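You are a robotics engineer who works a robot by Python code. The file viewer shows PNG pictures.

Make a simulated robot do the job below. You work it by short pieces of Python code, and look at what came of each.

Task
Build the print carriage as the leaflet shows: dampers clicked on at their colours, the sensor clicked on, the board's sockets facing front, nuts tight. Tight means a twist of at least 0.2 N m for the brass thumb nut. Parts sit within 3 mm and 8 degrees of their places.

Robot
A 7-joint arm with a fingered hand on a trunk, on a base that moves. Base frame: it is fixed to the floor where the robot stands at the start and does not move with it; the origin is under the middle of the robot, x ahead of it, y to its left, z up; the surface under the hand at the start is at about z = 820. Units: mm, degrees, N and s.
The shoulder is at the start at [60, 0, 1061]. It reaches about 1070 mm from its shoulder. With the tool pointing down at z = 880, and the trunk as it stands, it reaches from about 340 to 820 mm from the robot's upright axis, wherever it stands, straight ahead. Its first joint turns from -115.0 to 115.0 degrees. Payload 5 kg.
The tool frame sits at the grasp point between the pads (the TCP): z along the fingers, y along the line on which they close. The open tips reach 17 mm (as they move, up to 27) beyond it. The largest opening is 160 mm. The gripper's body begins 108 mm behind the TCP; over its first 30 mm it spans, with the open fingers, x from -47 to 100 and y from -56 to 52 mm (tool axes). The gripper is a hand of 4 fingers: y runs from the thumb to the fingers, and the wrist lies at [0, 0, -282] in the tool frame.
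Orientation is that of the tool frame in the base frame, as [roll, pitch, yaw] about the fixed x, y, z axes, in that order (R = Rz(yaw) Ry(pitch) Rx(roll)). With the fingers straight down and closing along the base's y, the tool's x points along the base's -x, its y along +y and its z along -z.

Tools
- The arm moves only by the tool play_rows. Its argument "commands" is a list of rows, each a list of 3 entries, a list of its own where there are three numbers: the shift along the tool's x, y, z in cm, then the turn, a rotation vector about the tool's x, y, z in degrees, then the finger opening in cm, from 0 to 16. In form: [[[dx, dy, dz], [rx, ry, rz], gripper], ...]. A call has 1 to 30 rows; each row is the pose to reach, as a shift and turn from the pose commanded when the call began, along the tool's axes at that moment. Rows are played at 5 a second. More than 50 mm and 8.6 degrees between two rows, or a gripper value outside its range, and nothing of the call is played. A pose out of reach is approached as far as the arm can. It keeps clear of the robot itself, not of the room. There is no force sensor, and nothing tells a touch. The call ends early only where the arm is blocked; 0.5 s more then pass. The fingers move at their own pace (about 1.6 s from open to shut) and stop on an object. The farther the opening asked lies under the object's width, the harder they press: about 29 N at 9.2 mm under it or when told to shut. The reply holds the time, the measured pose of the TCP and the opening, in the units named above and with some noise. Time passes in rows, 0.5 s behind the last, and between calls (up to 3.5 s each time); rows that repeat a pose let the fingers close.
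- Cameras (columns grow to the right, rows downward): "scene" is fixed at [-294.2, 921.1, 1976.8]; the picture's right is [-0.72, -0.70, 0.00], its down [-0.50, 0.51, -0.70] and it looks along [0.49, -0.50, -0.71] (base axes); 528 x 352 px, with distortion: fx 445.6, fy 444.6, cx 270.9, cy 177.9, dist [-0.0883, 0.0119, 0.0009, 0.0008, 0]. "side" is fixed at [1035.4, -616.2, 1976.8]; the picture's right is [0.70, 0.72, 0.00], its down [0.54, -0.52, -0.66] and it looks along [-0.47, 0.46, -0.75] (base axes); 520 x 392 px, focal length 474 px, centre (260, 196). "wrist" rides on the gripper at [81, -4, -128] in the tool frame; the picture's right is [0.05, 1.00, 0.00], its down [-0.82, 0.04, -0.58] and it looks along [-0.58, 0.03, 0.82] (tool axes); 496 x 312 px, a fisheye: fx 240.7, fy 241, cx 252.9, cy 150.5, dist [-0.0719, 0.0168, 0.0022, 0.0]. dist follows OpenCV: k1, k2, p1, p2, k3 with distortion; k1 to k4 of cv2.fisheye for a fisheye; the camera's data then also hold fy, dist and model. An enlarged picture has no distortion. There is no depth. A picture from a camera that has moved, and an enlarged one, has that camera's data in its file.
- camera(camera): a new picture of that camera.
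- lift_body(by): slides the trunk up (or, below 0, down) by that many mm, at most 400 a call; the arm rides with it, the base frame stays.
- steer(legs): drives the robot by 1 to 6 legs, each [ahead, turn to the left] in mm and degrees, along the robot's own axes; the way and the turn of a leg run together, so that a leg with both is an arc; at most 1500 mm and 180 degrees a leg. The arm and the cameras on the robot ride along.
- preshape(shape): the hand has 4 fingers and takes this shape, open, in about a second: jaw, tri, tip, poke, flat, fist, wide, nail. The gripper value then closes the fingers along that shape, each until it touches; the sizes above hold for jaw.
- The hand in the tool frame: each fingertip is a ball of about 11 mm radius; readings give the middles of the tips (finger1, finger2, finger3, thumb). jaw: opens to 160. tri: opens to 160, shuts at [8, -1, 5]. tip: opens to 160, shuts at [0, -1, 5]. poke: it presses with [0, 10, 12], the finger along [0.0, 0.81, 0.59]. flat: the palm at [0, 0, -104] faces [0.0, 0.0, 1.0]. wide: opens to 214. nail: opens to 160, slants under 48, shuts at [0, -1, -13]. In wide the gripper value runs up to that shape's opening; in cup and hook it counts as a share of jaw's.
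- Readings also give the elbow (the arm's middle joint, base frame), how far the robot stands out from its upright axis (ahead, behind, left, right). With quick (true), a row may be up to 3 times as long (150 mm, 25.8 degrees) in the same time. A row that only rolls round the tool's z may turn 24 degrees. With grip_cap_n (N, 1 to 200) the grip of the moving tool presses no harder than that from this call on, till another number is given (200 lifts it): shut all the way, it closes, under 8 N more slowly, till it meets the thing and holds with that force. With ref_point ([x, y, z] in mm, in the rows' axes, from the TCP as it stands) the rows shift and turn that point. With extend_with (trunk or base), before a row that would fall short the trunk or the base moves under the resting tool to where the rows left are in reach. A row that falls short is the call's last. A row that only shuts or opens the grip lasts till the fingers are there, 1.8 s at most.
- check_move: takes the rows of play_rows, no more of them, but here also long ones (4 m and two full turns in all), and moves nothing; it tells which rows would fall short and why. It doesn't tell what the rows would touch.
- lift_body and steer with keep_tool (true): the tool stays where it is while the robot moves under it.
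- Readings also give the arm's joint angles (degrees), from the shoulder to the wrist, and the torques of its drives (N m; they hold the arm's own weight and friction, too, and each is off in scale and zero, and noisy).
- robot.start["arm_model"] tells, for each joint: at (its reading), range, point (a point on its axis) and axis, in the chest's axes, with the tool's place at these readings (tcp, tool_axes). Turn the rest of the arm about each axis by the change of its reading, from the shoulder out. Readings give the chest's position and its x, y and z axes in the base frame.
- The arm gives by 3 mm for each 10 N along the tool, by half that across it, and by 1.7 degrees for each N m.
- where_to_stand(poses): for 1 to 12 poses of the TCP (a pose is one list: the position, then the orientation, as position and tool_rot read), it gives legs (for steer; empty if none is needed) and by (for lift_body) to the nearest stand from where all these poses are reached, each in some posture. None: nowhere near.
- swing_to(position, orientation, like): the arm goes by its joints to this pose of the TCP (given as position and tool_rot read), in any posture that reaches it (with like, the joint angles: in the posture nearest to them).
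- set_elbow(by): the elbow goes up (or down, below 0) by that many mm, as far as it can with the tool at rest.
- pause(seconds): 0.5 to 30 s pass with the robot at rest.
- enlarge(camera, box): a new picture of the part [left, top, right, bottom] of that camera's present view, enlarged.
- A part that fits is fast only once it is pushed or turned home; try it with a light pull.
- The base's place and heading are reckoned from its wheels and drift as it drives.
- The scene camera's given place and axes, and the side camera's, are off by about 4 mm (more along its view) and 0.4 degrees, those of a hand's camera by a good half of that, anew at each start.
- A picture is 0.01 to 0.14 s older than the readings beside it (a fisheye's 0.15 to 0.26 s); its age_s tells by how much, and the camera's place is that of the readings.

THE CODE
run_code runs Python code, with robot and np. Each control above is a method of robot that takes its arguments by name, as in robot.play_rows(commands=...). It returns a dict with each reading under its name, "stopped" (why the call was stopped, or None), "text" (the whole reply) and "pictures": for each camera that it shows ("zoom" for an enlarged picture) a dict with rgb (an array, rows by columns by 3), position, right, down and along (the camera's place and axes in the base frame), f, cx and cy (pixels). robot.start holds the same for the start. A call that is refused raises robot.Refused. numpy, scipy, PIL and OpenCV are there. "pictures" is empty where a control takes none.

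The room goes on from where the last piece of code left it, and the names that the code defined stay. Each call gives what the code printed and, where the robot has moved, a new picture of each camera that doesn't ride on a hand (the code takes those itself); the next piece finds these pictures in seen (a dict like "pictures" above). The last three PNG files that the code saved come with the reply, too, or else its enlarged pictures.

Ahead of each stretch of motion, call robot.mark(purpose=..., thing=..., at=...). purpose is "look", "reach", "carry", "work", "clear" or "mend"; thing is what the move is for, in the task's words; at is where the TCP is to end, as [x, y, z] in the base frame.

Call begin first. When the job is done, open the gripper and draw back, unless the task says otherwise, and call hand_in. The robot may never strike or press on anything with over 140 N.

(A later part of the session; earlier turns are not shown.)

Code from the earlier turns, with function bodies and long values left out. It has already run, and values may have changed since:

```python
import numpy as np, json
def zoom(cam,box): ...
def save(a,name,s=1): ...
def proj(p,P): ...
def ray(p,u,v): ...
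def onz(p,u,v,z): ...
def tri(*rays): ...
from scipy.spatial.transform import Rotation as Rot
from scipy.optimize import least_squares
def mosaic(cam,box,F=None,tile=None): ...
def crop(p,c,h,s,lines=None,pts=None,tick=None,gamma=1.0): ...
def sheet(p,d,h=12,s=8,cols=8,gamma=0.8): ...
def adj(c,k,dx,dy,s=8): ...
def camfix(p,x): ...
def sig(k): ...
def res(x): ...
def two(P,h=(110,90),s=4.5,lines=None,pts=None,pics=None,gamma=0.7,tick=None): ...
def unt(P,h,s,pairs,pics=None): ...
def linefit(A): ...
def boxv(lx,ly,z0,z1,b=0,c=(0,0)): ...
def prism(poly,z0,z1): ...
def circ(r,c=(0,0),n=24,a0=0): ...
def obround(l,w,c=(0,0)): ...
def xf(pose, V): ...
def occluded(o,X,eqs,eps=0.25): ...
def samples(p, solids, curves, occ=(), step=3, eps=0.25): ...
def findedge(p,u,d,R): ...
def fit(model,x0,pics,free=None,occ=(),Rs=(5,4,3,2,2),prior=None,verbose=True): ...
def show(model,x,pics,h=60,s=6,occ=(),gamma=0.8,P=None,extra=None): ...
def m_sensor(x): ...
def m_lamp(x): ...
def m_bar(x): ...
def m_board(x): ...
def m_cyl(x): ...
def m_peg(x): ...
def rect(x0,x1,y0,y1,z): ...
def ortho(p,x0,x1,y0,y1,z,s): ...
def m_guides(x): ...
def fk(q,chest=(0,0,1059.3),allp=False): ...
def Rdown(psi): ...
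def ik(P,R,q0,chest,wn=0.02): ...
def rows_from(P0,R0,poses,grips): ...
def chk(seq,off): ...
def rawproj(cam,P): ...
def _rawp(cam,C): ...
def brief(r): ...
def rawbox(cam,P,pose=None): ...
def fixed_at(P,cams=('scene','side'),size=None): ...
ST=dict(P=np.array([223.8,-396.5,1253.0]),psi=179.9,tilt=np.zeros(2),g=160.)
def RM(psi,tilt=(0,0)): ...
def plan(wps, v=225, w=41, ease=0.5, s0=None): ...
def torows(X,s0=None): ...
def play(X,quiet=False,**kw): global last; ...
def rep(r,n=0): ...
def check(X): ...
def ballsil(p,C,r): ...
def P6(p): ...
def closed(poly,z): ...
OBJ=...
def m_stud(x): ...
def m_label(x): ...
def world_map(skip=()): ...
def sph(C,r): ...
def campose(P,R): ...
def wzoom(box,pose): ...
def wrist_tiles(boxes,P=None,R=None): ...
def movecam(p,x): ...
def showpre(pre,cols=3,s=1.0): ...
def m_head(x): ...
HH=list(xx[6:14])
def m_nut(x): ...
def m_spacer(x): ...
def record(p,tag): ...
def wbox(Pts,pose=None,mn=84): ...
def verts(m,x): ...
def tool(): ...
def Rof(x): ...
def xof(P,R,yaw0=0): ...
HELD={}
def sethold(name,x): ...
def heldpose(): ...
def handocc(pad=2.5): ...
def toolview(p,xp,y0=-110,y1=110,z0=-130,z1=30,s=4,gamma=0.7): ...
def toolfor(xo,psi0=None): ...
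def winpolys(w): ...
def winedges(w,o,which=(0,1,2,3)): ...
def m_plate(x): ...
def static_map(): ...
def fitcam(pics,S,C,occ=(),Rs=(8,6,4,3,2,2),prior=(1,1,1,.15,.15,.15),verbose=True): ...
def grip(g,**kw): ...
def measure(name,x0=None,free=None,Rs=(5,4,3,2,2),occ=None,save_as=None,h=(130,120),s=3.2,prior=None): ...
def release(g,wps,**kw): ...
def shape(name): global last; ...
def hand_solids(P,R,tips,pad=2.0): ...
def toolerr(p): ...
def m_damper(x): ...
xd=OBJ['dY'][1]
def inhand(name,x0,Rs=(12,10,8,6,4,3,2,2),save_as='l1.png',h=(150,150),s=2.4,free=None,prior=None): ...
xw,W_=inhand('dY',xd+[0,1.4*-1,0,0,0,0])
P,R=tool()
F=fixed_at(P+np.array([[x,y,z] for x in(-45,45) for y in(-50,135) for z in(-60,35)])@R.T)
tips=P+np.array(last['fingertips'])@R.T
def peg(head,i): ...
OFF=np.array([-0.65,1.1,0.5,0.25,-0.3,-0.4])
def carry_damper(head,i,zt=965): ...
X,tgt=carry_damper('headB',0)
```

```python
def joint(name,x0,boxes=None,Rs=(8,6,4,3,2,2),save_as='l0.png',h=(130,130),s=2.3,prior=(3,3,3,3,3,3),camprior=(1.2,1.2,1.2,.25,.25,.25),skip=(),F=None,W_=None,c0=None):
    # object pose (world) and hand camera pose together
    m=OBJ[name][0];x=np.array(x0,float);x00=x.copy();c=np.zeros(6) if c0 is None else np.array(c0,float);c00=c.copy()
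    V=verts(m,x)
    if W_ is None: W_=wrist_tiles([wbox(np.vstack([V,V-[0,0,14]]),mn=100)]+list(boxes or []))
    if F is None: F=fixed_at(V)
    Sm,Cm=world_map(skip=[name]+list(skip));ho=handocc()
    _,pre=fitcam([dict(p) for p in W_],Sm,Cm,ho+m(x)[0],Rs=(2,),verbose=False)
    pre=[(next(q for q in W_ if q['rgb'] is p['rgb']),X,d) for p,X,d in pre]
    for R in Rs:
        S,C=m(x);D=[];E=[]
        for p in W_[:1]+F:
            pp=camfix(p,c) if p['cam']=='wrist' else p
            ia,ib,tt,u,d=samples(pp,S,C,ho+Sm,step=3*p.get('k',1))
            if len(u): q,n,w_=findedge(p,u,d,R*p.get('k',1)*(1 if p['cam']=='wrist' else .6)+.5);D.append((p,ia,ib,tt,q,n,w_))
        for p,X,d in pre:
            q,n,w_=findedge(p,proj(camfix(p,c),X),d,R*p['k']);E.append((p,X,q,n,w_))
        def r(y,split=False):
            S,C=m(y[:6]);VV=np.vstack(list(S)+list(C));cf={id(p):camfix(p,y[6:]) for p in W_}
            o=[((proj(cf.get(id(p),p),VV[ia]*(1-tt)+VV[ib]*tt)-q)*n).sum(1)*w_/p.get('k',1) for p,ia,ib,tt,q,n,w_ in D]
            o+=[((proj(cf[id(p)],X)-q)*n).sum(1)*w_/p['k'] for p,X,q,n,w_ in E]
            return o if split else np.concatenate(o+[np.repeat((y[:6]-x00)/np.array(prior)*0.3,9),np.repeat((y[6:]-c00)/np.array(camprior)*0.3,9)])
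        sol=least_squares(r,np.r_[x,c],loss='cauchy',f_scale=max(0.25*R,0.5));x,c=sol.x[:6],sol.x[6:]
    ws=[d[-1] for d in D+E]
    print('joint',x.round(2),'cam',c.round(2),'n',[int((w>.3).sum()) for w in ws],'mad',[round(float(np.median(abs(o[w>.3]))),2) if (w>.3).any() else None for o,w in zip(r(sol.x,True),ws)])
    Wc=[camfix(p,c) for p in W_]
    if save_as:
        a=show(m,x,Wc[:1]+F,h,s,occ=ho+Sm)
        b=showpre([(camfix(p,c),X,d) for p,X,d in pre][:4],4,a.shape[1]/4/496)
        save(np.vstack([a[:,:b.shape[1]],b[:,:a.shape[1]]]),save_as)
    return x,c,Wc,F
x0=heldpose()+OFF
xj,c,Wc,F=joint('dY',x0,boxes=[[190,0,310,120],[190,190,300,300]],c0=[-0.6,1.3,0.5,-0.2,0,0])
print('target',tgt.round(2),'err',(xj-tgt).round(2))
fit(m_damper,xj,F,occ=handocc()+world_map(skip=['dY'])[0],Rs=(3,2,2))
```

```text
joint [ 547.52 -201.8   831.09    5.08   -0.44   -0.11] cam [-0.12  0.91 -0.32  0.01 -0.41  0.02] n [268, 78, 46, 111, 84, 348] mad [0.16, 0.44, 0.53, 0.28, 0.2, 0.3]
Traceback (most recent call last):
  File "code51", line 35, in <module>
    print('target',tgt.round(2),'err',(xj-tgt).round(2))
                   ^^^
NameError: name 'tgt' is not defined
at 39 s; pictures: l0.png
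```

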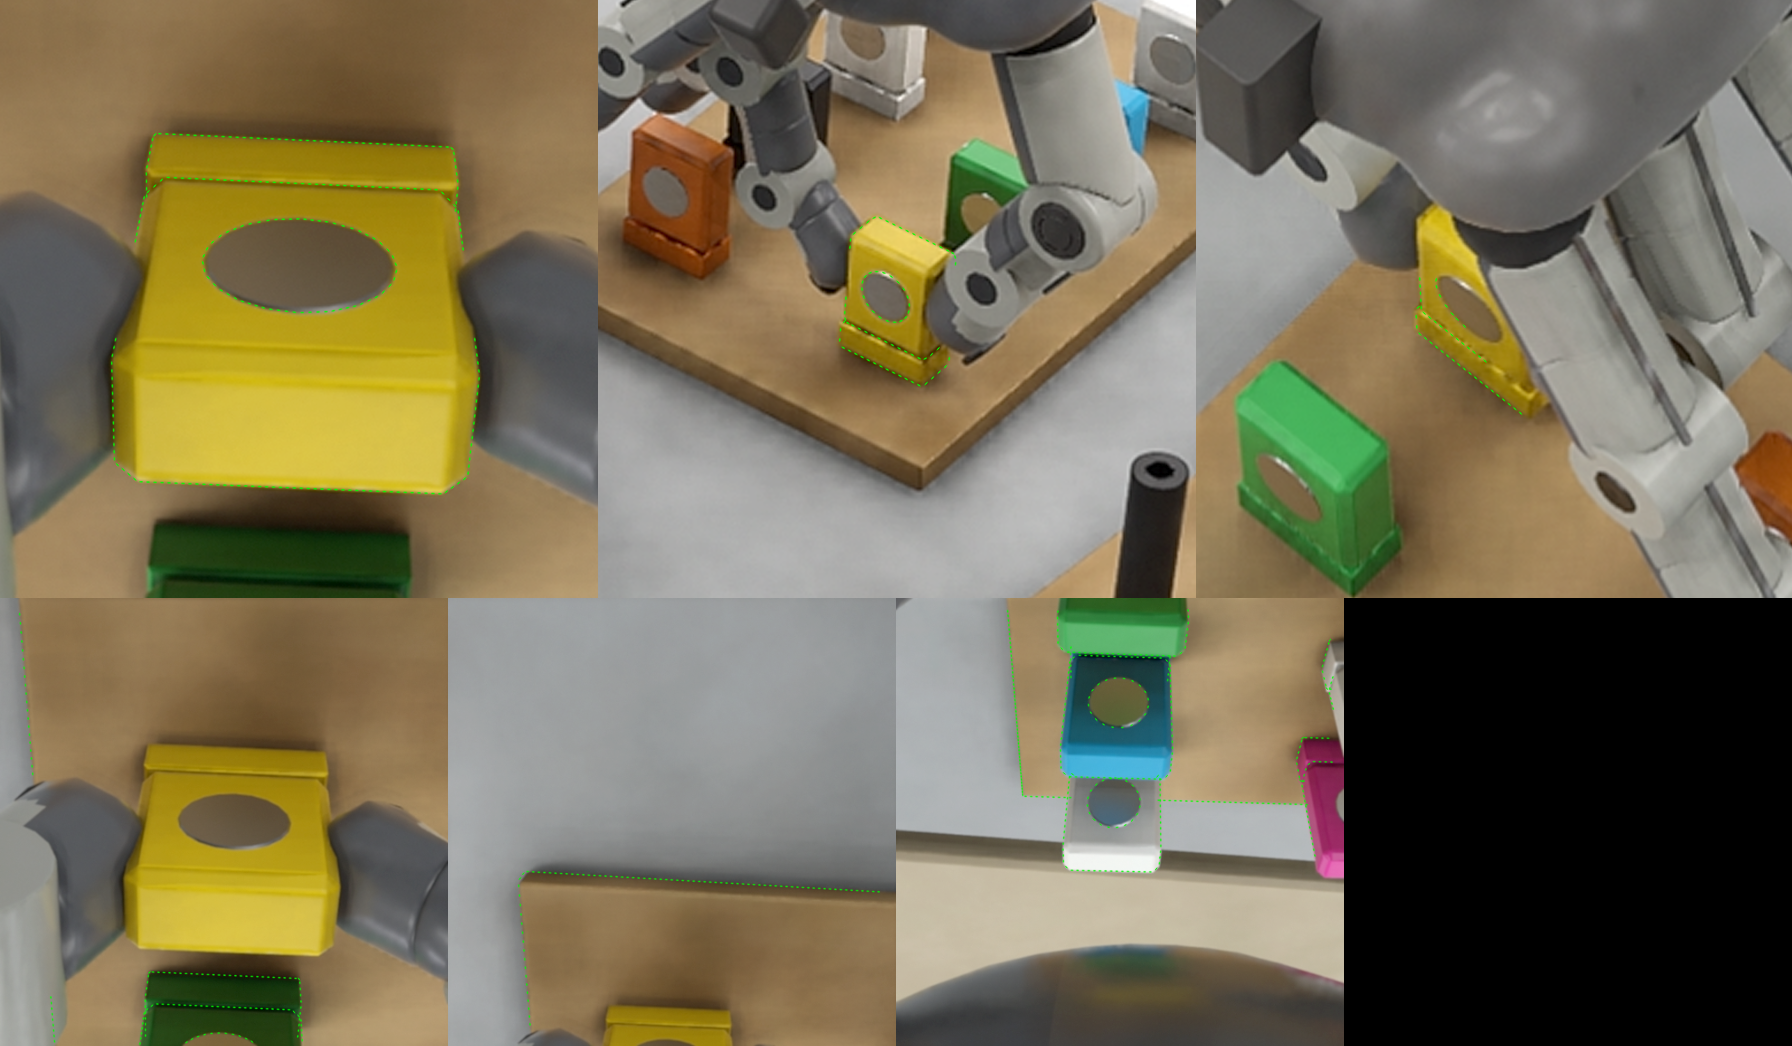

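```python
def carry_damper(head,i,zt=965):
    tgt=peg(head,i);goal=toolfor(tgt+[0,0,10.5,0,0,0]-OFF);P=ST['P']
    X=plan([dict(P=[P[0],P[1],zt],r=55,v=200),dict(P=[goal['P'][0],goal['P'][1],zt+10],psi=goal['psi'],tilt=goal['tilt'],r=32),dict(goal,v=110)])
    return X,tgt
X,tgt=carry_damper('headB',0);print(tgt)
if check(X):
    robot.mark(purpose='carry',thing='yellow damper',at=[226,226,913]);r=play(X)
```

```text
[225.47490257 226.04419776 880.85559692   0.04539438   0.           0.        ]
19 every row is in reach
rows 19 t 43.4 cmd [227.6 224.7 922.3] psi 89.8 g 19.0 | read-cmd [0.9 0.5 0.2] rot [0.02 0.05 0.16] grip 27.0
  tips [[30.8, 94.6, 4.8], [-0.9, 20.7, 4.9], [-30.0, 104.8, 1.2], [0.3, -25.0, 2.6]] 
  q [6.6, 17.5, 47.6, 135.4, -32.5, 39.8, 47.8] tau [0.82, -13.49, 2.36, -7.14, 0.06, -0.2, -0.11] cz 1146.6
at 43 s; pictures: scene, side
```

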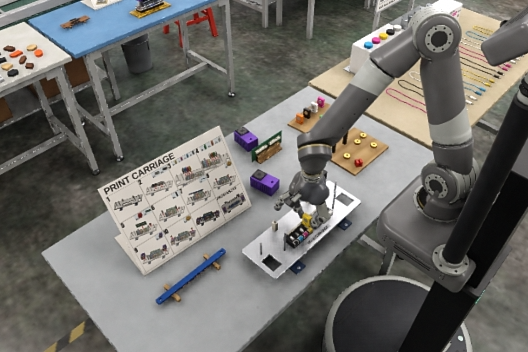

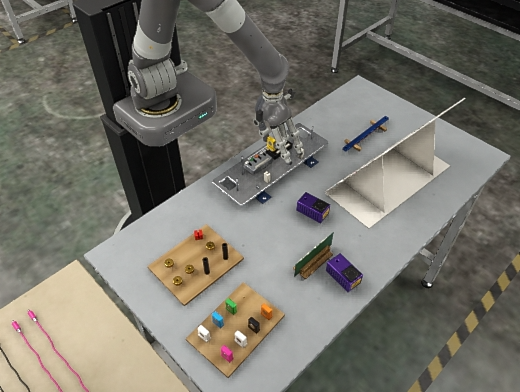

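```python
x0=heldpose()+OFF
xj,c,Wc,F=joint('dY',x0,boxes=[[190,0,310,120],[190,190,300,300]],c0=[-0.6,1.3,0.5,-0.2,0,0])
print('target',tgt.round(2),'err',(xj-tgt).round(2))
fit(m_damper,xj,F,occ=handocc()+world_map(skip=['dY'])[0],Rs=(3,2,2))
P,R=tool();F2=fixed_at(P+np.array([[x,y,z] for x in(-45,45) for y in(-50,135) for z in(-60,35)])@R.T)
tips=P+np.array(last['fingertips'])@R.T
save(np.hstack([crop(p,proj(p,P+R@[0,55,-10]),(200,160),2.2,lines=[proj(p,ballsil(p,t,rr)) for t,rr in zip(tips,(10,10,10,12))],gamma=0.7,tick=0) for p in F2]),'l1.png')
```

```text
joint [226.55 224.56 892.42   0.31   0.71   0.15] cam [-0.31  0.37  2.73 -0.14 -0.09  0.14] n [259, 72, 78, 415, 599, 560] mad [0.37, 0.95, 0.6, 0.36, 0.32, 0.49]
target [225.47 226.04 880.86   0.05   0.     0.  ] err [ 1.07 -1.48 11.56  0.26  0.71  0.15]
fit [226.45 224.61 891.32   1.01  -0.05  -0.15] n [93, 77] mad [0.29, 0.36]
at 43 s; pictures: l0.png, l1.png
```

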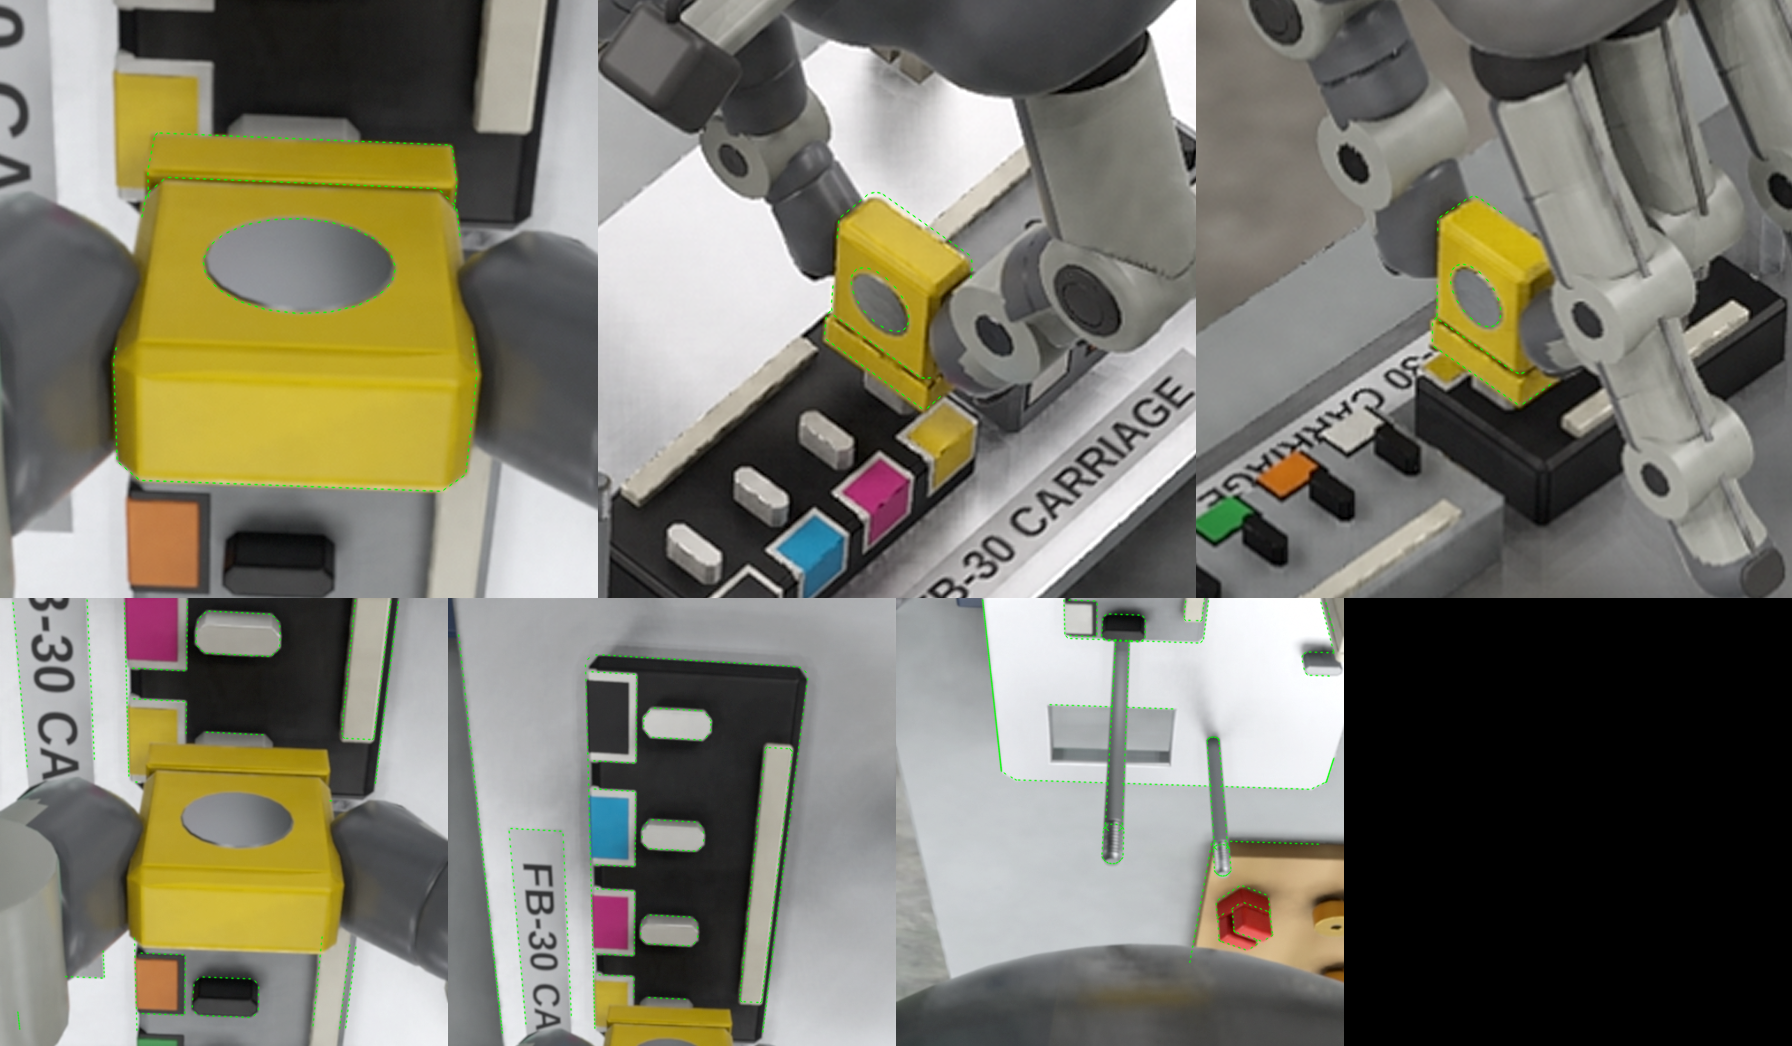

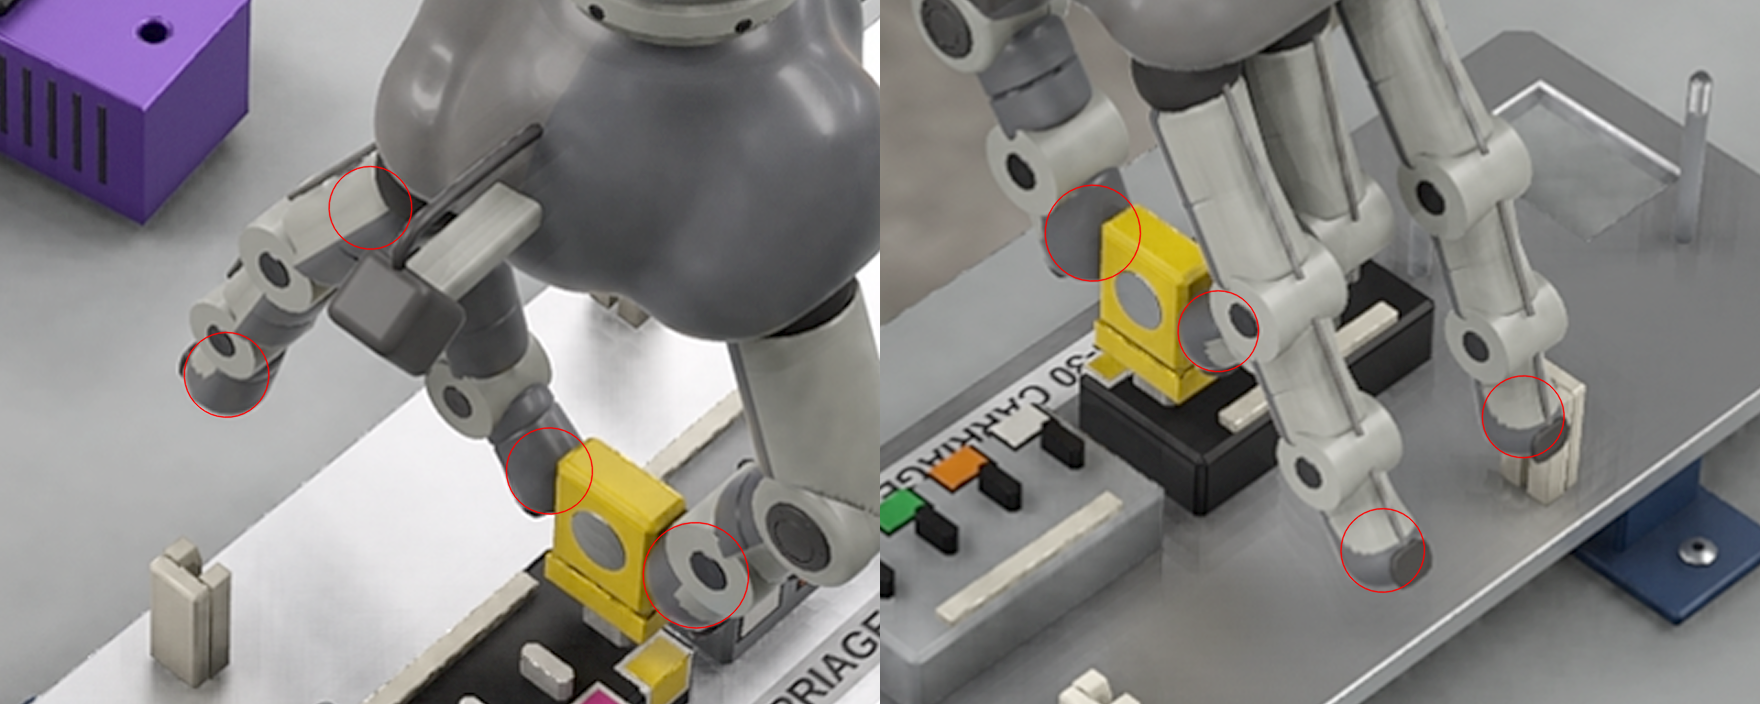

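```python
pose0=campose(*tool())
Wn=[dict(p) for p in Wc]
ho=handocc()+m_damper(xj)[0]
SB,CB=m_head(OBJ['headB'][1]);SG,CG=m_head(OBJ['headG'][1])
big=(9,9,9,2,2,2)
def rel(p): 
    R0=np.stack([pose0[k] for k in('right','down','along')],1);R1=np.stack([p[k] for k in('right','down','along')],1)
    return np.r_[p['position']-pose0['position'],np.degrees(Rot.from_matrix(R1@R0.T).as_rotvec())].round(2)
for nm,S,C in(('heads',SB+SG,CB+CG),('pegs',SB[1:5]+SG[1:5],[]),('static',)+static_map(),('all',)+world_map(skip=['dY'])):
    Wn=[dict(p) for p in Wc];x,pre=fitcam(Wn,S,C,ho+([SB[0],SG[0]] if nm=='static' else []),Rs=(6,4,3,2,2),prior=big,verbose=True);print(nm,rel(Wn[0]))
    if nm=='pegs':
        print('damper with this camera');fit(m_damper,xj,Wn[:1],occ=handocc(),Rs=(8,6,4,3,2,2))
save(showpre(pre,3,1.25),'l0.png')
```

```text
cam [-1.33 -0.16  0.26  0.06 -0.4   0.07] n [353, 454, 84] mad [0.2, 0.25, 0.34]
heads [-1.64  0.2   2.99 -0.08 -0.49  0.21]
cam [-0.1   0.35 -0.63 -0.18 -0.02  0.05] n [84, 87, 23] mad [0.32, 0.33, 0.17]
pegs [-0.41  0.72  2.1  -0.32 -0.11  0.18]
damper with this camera
fit [226.36 224.93 893.31   0.11   0.03   0.59] n [260] mad [0.17]
cam [ 0.63 -0.32  1.76  0.27  0.   -0.18] n [70, 150, 399] mad [0.31, 0.29, 0.34]
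static [ 0.32  0.05  4.49  0.13 -0.08 -0.05]
cam [-0.15 -0.07  0.16  0.03 -0.05 -0.  ] n [422, 599, 501] mad [0.34, 0.3, 0.54]
all [-0.46  0.3   2.89 -0.11 -0.14  0.13]
at 43 s; pictures: l0.png
```

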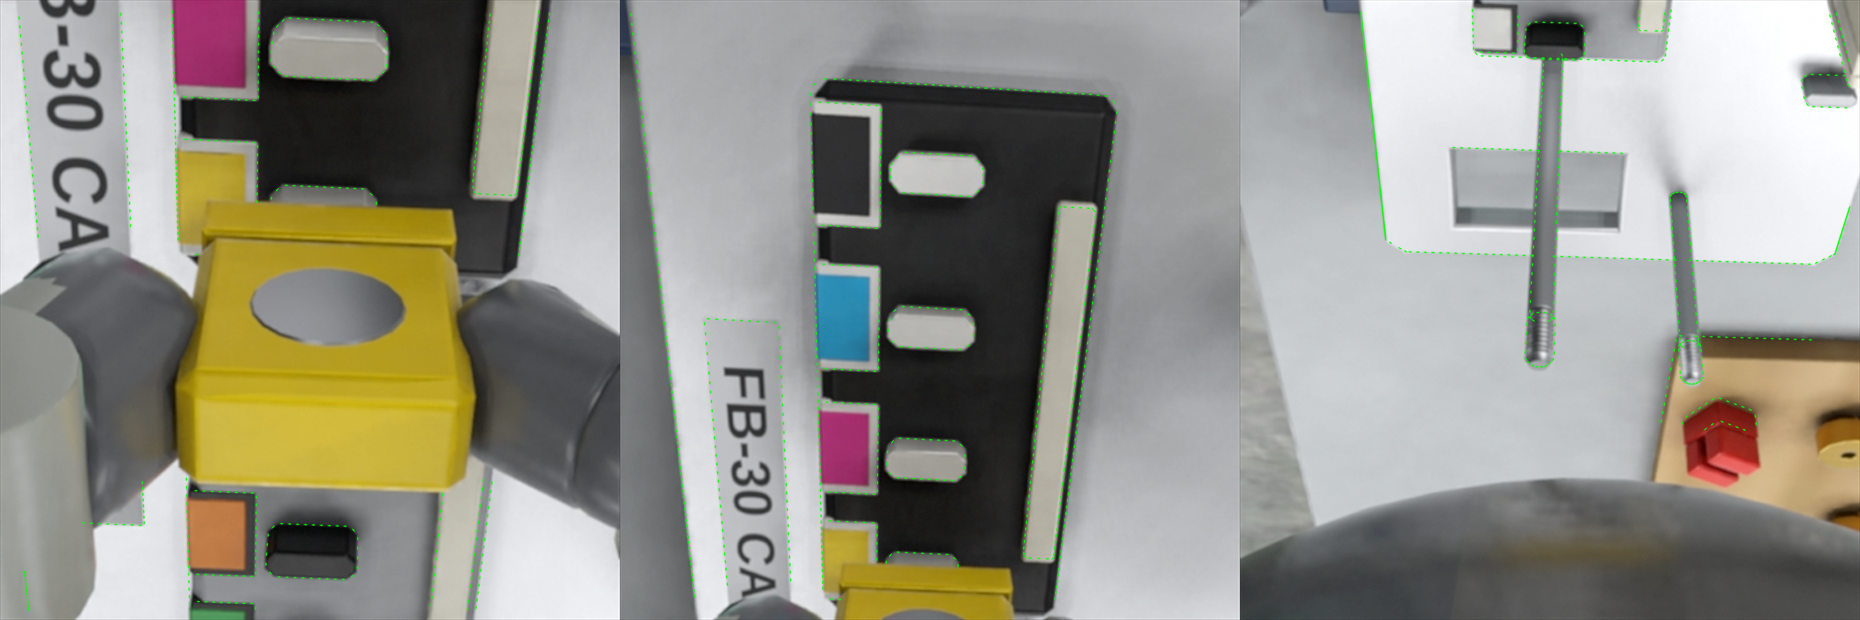

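```python
for p in Wc: print(p['f'],p['cx'],p['cy'],p['rgb'].shape)
def fitcam_f(pre,Rs=(4,3,2,2),fixf=False):
    x=np.zeros(8)
    def mk(p,y):
        q=camfix(p,y[:6]);q['f']=p['f']*(1+y[6]/100);return q
    def pj(p,y,X):
        q=mk(p,y);u=proj(q,X);n=(u-[q['cx'],q['cy']])/q['f'];return (n*(1+y[7]/100*(n**2).sum(1,keepdims=True)))*q['f']+[q['cx'],q['cy']]
    for R in Rs:
        D=[(p,X)+findedge(p,pj(p,x,X),d,R*p['k']) for p,X,d in pre]
        r=lambda y:np.concatenate([((pj(p,y,X)-q)*n).sum(1)*w_/p['k'] for p,X,q,n,w_ in D]+[y[6:]*np.array(fixf)])
        s=least_squares(r,x,loss='cauchy',f_scale=0.5);x=s.x
    print(x.round(2),'cost',round(s.cost,1),rel(mk(pre[0][0],x)));return x
for fx_ in([100,100],[0.01,100],[100,.01],[.01,.01]): fitcam_f(pre,fixf=fx_)
# feature positions with nominal camera
p=dict(Wc[1]);p.update(pose0)
for u in[(252.8,140),(248.8,263.2),(244,368)]: print(onz(p,*u,887.9).round(2))
```

```text
1125.0 286.0 370.7 (496, 496, 3)
766.2 260.1 593.2 (496, 496, 3)
825.1 282.9 -137.1 (496, 496, 3)
[-0. -0. -0.  0. -0. -0. -0. -0.] cost 118.9 [-0.47  0.3   2.89 -0.11 -0.14  0.13]
[ 0.06 -0.5  -0.4   0.06  0.01 -0.01 -0.34 -0.  ] cost 119.3 [-0.4  -0.2   2.5  -0.05 -0.13  0.12]
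[ 0.06 -0.1  -0.25 -0.02  0.02 -0.01 -0.   -0.45] cost 116.9 [-0.41  0.2   2.64 -0.13 -0.12  0.12]
[ 0.1  -0.62 -0.68  0.04  0.02 -0.02 -0.35 -0.48] cost 116.9 [-0.36 -0.33  2.22 -0.07 -0.12  0.11]
[225.34 292.41 887.9 ]
[225.44 271.21 887.9 ]
[225.25 250.08 887.9 ]
at 43 s; pictures: none, as the robot has not moved
```

```python
sethold('dY',np.array([226.45,224.35,891.5,0.4,0.1,0.1]))
g1=toolfor(tgt+[0,0,8.2,0,0,0]);g2=toolfor(tgt+[0,0,1.5,0,0,0])
r=play(plan([dict(g1,v=15,r=1),dict(g2,v=18)],ease=0.2))
```

```text
rows 4 t 44.5 cmd [226.6 226.5 913.2] psi 89.5 g 19.0 | read-cmd [0.6 1.6 0.8] rot [0.13 0.15 0.01] grip 26.9
  tips [[30.8, 94.6, 4.8], [-0.9, 20.7, 4.9], [-30.0, 104.8, 1.2], [0.3, -25.0, 2.6]] 
  q [4.6, 18.7, 46.1, 135.6, -34.0, 38.5, 50.8] tau [-0.04, -13.66, 2.3, -6.86, -0.02, -0.19, -0.07] cz 1146.6
at 44 s; pictures: scene, side
```

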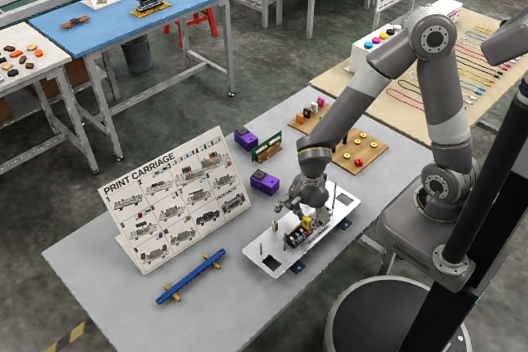

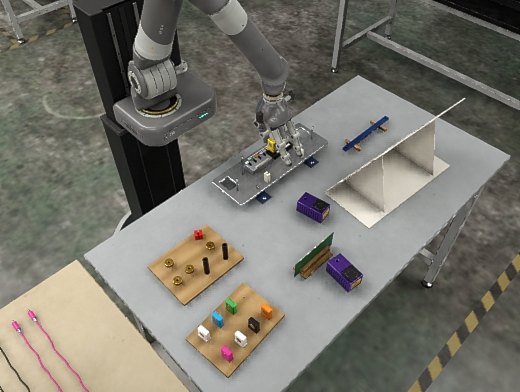

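```python
def dlook(name,x0=None,save_as='l0.png'):
    x0=heldpose() if x0 is None else x0
    m=OBJ[name][0];V=verts(m,x0);F=fixed_at(V);occ=handocc()+world_map(skip=[name])[0]
    x=fit(m,x0,F,occ=occ,Rs=(9,7,5,4,3,2,2),prior=(2,2,4,1,1.5,1.5))
    W_=wrist_tiles([wbox(np.vstack([V,V-[0,0,10]]),mn=90)])
    xw=fit(m,heldpose(),W_,occ=handocc(),Rs=(14,12,10,8,6,4,3,2,2),verbose=False)
    print('cmd',heldpose().round(2),'\nin hand (wrist) ',xw.round(2))
    save(np.hstack([show(m,xw,W_,(140,140),2.1,occ=handocc()),show(m,x,F,(70,70),4.2,occ=occ)]),save_as)
    return x,xw
x,xw=dlook('dY');print((x-tgt).round(2))
```

```text
fit [225.1  226.76 882.74   0.31  -0.42   0.16] n [92, 74] mad [0.28, 0.44]
cmd [225.47 226.04 882.36   0.05   0.     0.  ] 
in hand (wrist)  [225.36 226.53 881.7   -0.47  -0.27   0.58]
[-0.37  0.72  1.89  0.27 -0.42  0.16]
at 44 s; pictures: l0.png
```

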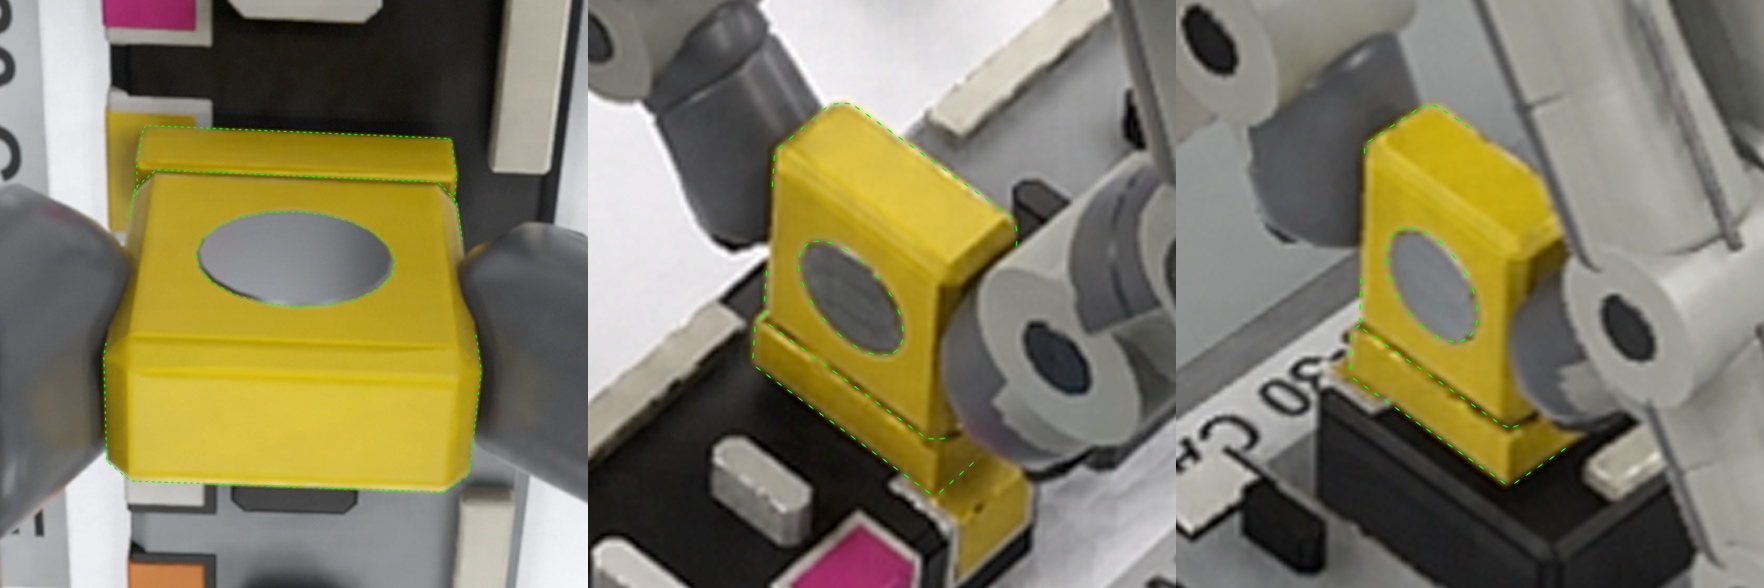

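```python
sethold('dY',np.array([225.2,226.5,882.6,0.1,-0.3,0.2]))
robot.mark(purpose='work',thing='yellow damper',at=[227,226,911])
g2=toolfor(tgt+[0,0,-6,0,0,0])
r=play(plan([dict(g2,v=16)],ease=0.2))
```

```text
rows 4 t 45.7 cmd [226.8 225.9 905.5] psi 89.4 g 19.0 | read-cmd [-1.3  2.9  6.2] rot [-0.08  0.15  0.16] grip 28.6
  tips [[30.8, 94.6, 4.8], [-0.9, 20.7, 4.9], [-30.0, 104.8, 1.2], [0.3, -25.0, 2.6]] 
  q [4.1, 19.2, 45.5, 135.7, -34.5, 37.7, 51.5] tau [0.99, -10.56, 0.11, -4.51, -0.53, -0.52, -0.08] cz 1144.8
at 46 s; pictures: scene, side
```

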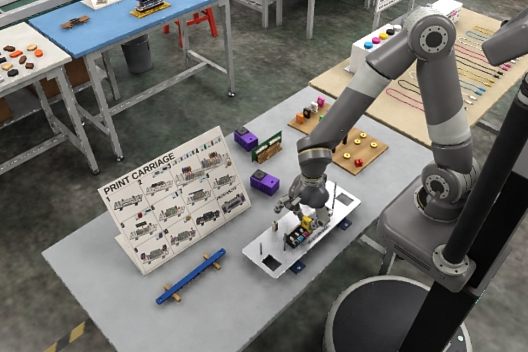

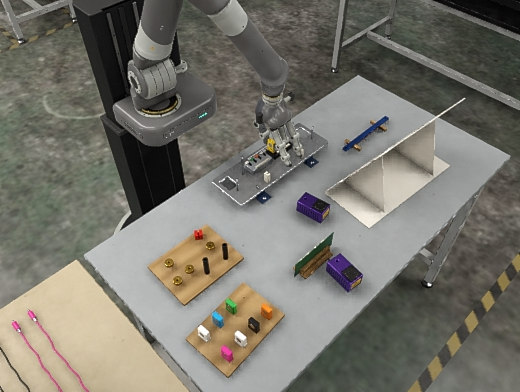

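```python
x,xw=dlook('dY',tgt);print((x-tgt).round(2))
```

```text
fit [225.46 226.59 881.25   0.27  -0.17  -0.49] n [92, 65] mad [0.26, 0.38]
cmd [225.47 226.04 874.86   0.05   0.     0.  ] 
in hand (wrist)  [225.75 226.16 875.03  -0.56   0.11   0.12]
[-0.01  0.54  0.39  0.22 -0.17 -0.49]
at 46 s; pictures: l0.png
```

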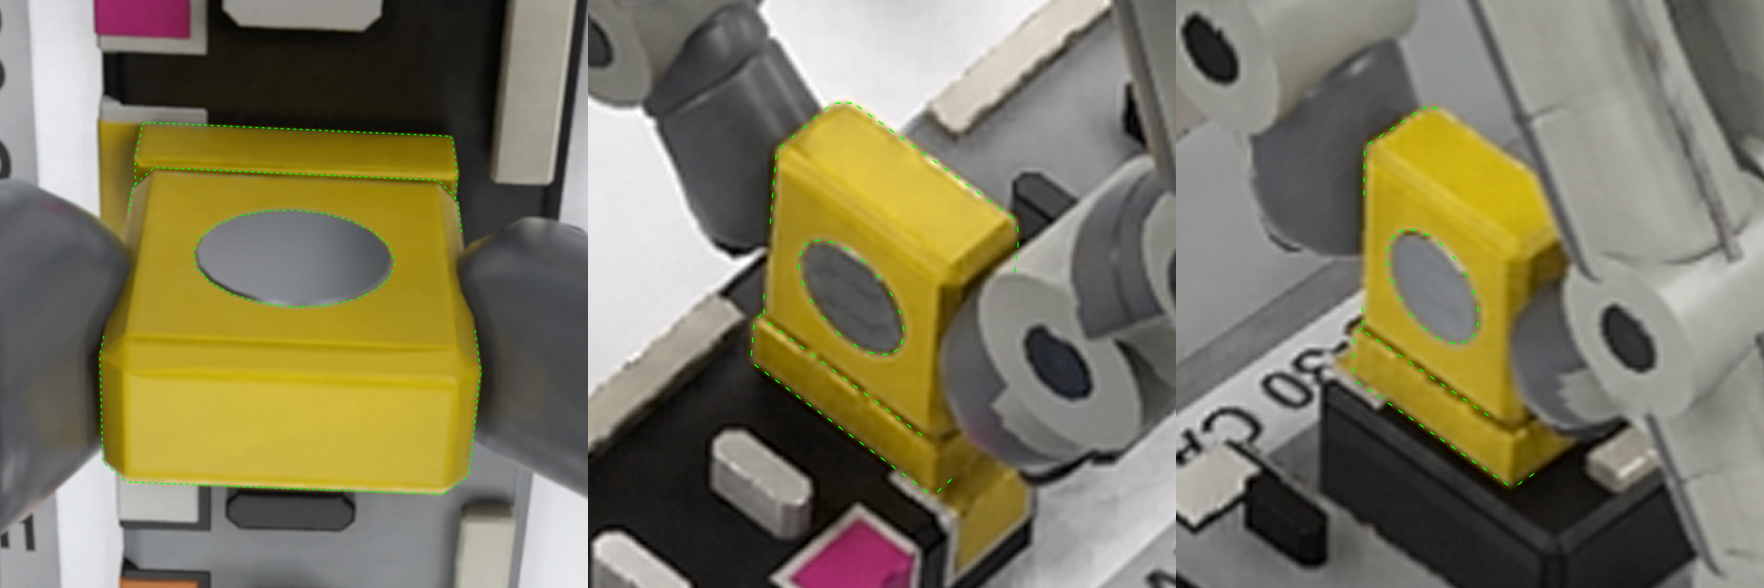

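```python
g2=toolfor(tgt+[0,0,2.8,0,0,0])
r=play(plan([dict(g2,v=20)],ease=0.2))
```

```text
rows 4 t 46.8 cmd [226.8 225.9 914.3] psi 89.4 g 19.0 | read-cmd [-1.2  1.8  0.3] rot [-0.08  0.05  0.06] grip 28.5
  tips [[30.8, 94.6, 4.8], [-0.9, 20.7, 4.9], [-30.4, 105.9, -0.3], [0.3, -25.0, 2.6]] 
  q [4.7, 18.4, 46.0, 135.8, -33.7, 38.1, 50.6] tau [-0.36, -13.92, 1.93, -6.2, 0.1, 0.14, -0.04] cz 1145.4
at 47 s; pictures: scene, side
```

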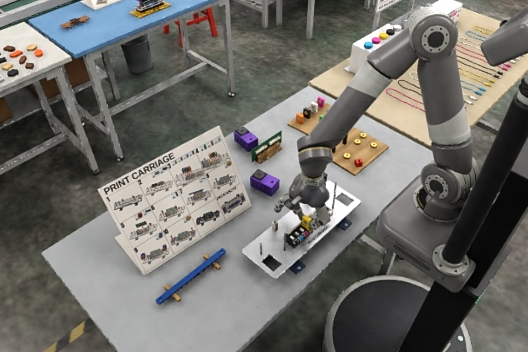

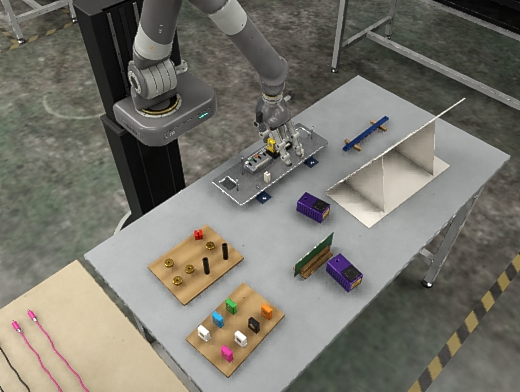

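```python
x,xw=dlook('dY',tgt+[0,0,1,0,0,0]);print((x-tgt).round(2))
OBJ['dY']=(m_damper,x)
xh=measure('headB',save_as='l1.png')
print('damper rel head',(Rof(xh).T@(x[:3]-xh[:3])).round(2))
```

```text
fit [225.56 225.97 883.66   0.36  -0.27   0.16] n [92, 76] mad [0.26, 0.37]
cmd [225.47 226.04 883.66   0.05   0.     0.  ] 
in hand (wrist)  [225.45 225.87 883.35  -0.36  -0.48   1.07]
[ 0.09 -0.08  2.81  0.32 -0.27  0.16]
fit [229.94 259.18 855.74   0.12  -0.05  -2.05] n [329, 71] mad [0.35, 0.45]
damper rel head [ -3.44 -33.23  28.03]
at 47 s; pictures: l0.png, l1.png
```

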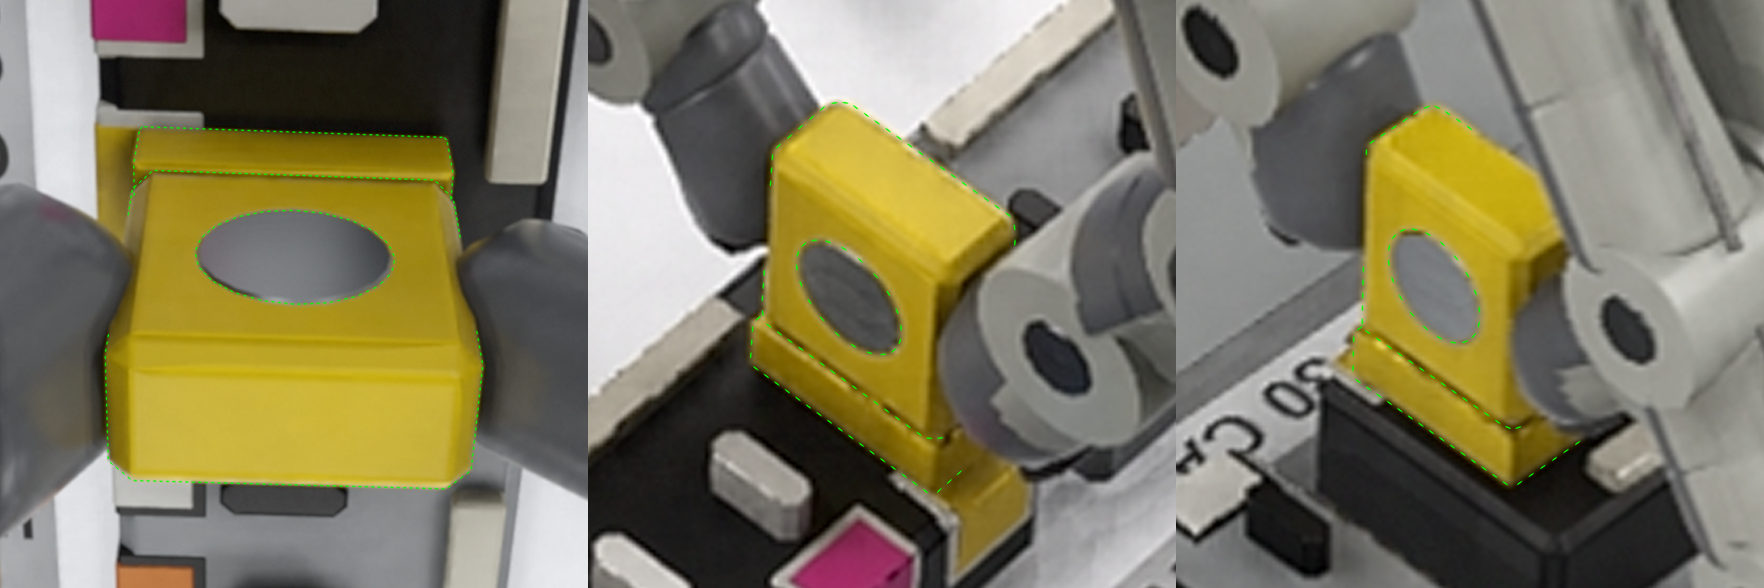

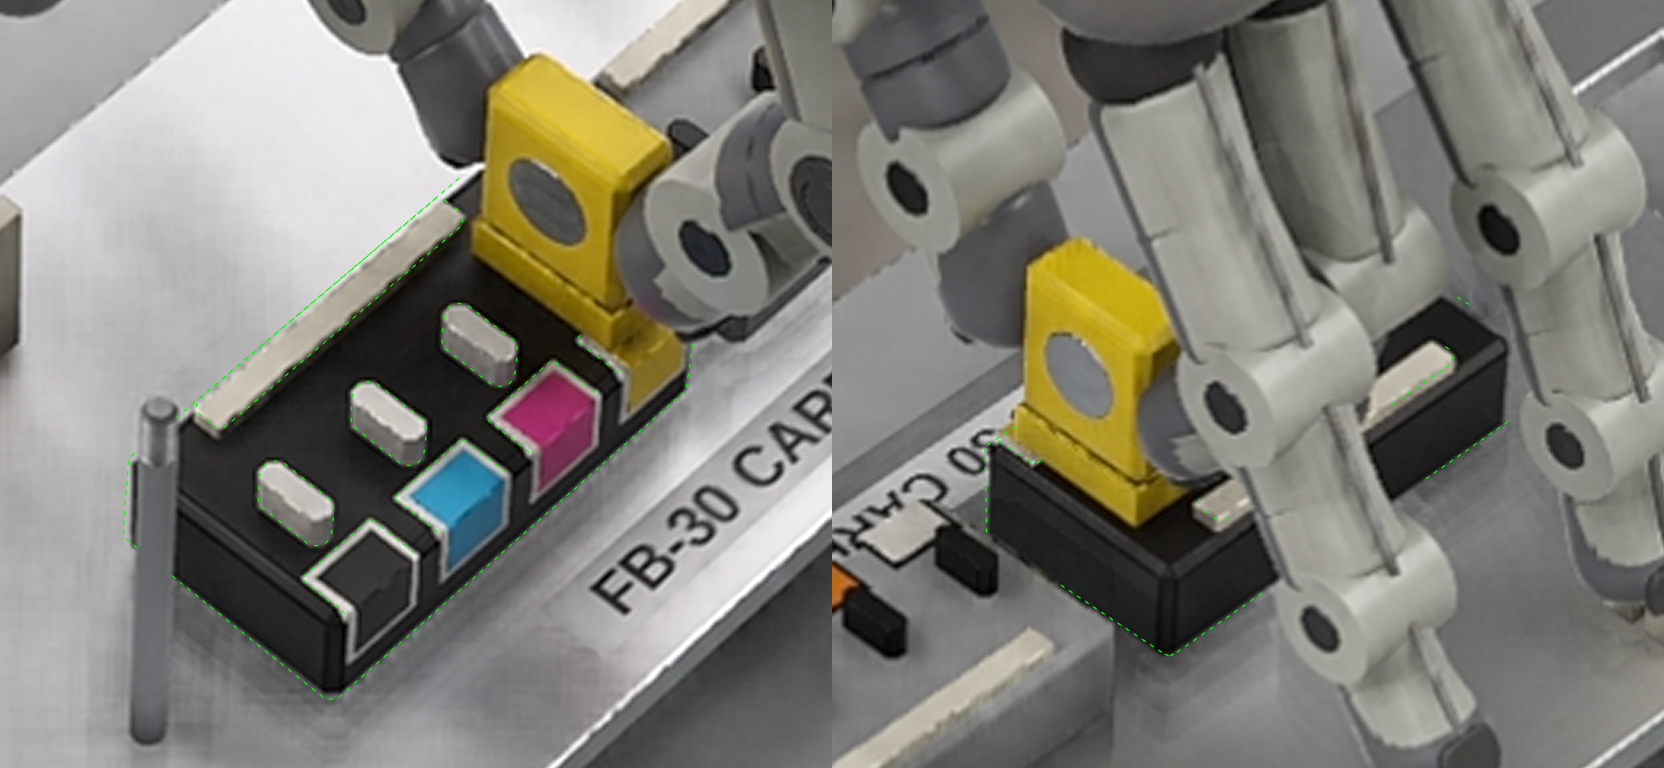

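```python
DN=dict(dY='yellow damper',dM='magenta damper',dC='cyan damper',dK='black damper',dW1='white damper',dW2='white damper',dG='green damper',dO='orange damper')
TOFF=np.array([0.3,1.4,0.2])
def seat_and_next(cur,tgt,nxt,zg=865,zt=978):
    g=toolfor(tgt+[0,0,0.0,0,0,0]);Xa=plan([dict(g,v=20)],ease=0.2)
    s0=dict(P=Xa[-1,:3],psi=Xa[-1,3],tilt=Xa[-1,4:6],g=39.)
    Xb=np.r_[Xa[-1,:6],39][None];P=s0['P'];xd=OBJ[nxt][1]
    a=np.radians(xd[3]);G=np.array([xd[0]+1.2*np.cos(a),xd[1]+1.2*np.sin(a),zg])-TOFF
    far=np.hypot(G[0]+60,G[1])>740
    Xc=plan([dict(P=[P[0],P[1],zt],r=38,v=170),dict(P=[G[0]-(45 if far else 25),G[1]+30,zt-(25 if far else 10)],psi=xd[3]+90,tilt=[0,0],g=44,r=50),dict(P=[G[0],G[1],905],r=18,v=190),dict(P=G,g=41,v=110)],s0=s0)
    X=np.vstack([Xa,Xb,Xc,np.r_[Xc[-1,:6],19]]);n=len(Xa)+1+3
    if not check(X): raise RuntimeError('reach')
    robot.mark(purpose='clear',thing=DN[cur],at=[round(v) for v in X[n-1,:3]]);play(X[:n],quiet=True)
    robot.mark(purpose='reach',thing=DN[nxt],at=[round(v) for v in G]);play(X[n:])
OBJ['dY']=(m_damper,tgt.copy())
seat_and_next('dY',tgt,'dM')
```

```text
27 every row is in reach
rows 21 t 55.1 cmd [ 640.5 -345.4  864.8] psi 95.3 g 19.0 | read-cmd [-1.   0.4  0.6] rot [ 0.1   0.01 -0.15] grip 27.3
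  tips [[30.2, 110.4, -4.8], [0.1, 21.6, 4.7], [-30.4, 106.9, -0.1], [-0.4, -24.1, 2.8]] 
  q [30.0, 80.9, 23.3, 19.4, -52.9, 97.7, -57.3] tau [0.24, -38.75, 1.56, -10.93, 0.09, -0.09, -0.12] cz 1145.4
at 55 s; pictures: scene, side
```

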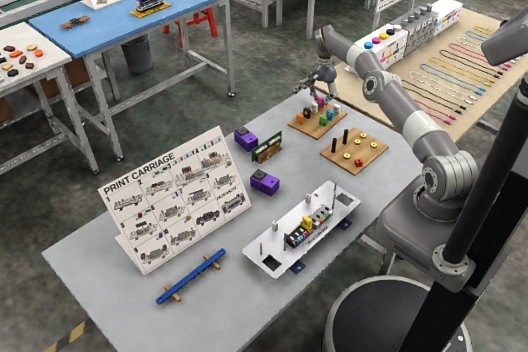

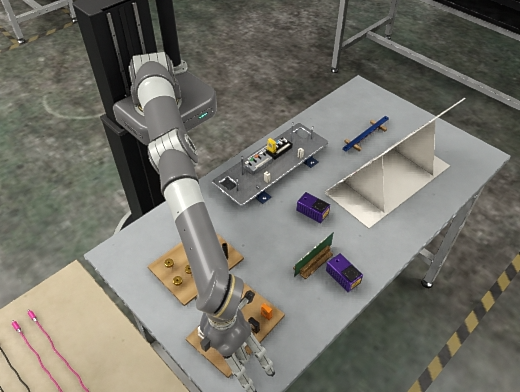

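```python
def after_pick(name,head,prev):
    xw,W_=inhand(name,OBJ[name][1]-np.r_[TOFF,0,0,0]+[0,0,1.3,0,0,0],h=(140,140),s=2,Rs=(16,12,10,8,6,4,3,2,2));sethold(name,xw);print('held',HELD['t'].round(2),round(HELD['dyaw'],2))
    x=OBJ[head][1].copy();x[2]=852.85;x[4:]=0
    occ=world_map(skip=[head,prev])[0]
    F=fixed_at(np.vstack([verts(m_head,x),verts(m_damper,OBJ[prev][1])]))
    xh=fit(m_head,x,F,occ=occ+m_damper(OBJ[prev][1])[0],free=[0,1,2,3]);OBJ[head]=(m_head,xh)
    xp=fit(m_damper,OBJ[prev][1],F,occ=occ+m_head(xh)[0],prior=(2,2,2,1,1,1));OBJ[prev]=(m_damper,xp)
    print('prev rel head',(Rof(xh).T@(xp[:3]-xh[:3])).round(2))
    save(show(m_head,xh,F,(130,130),2.6,occ=world_map(skip=[head])[0],P=xh[:3]+[0,0,32]),'l0.png')
after_pick('dM','headB','dY')
```

```text
fit [ 639.47 -345.7   829.87    5.24   -0.27    1.17] n [283] mad [0.23]
held [-0.2  -1.02 34.93] -90.01
fit [228.95 259.17 853.02   0.05   0.     0.  ] n [335, 261] mad [0.5, 0.36]
fit [225.46 226.1  881.23   0.16  -0.02  -0.22] n [122, 117] mad [0.26, 0.31]
prev rel head [ -3.51 -33.06  28.21]
at 55 s; pictures: l1.png, l0.png
```

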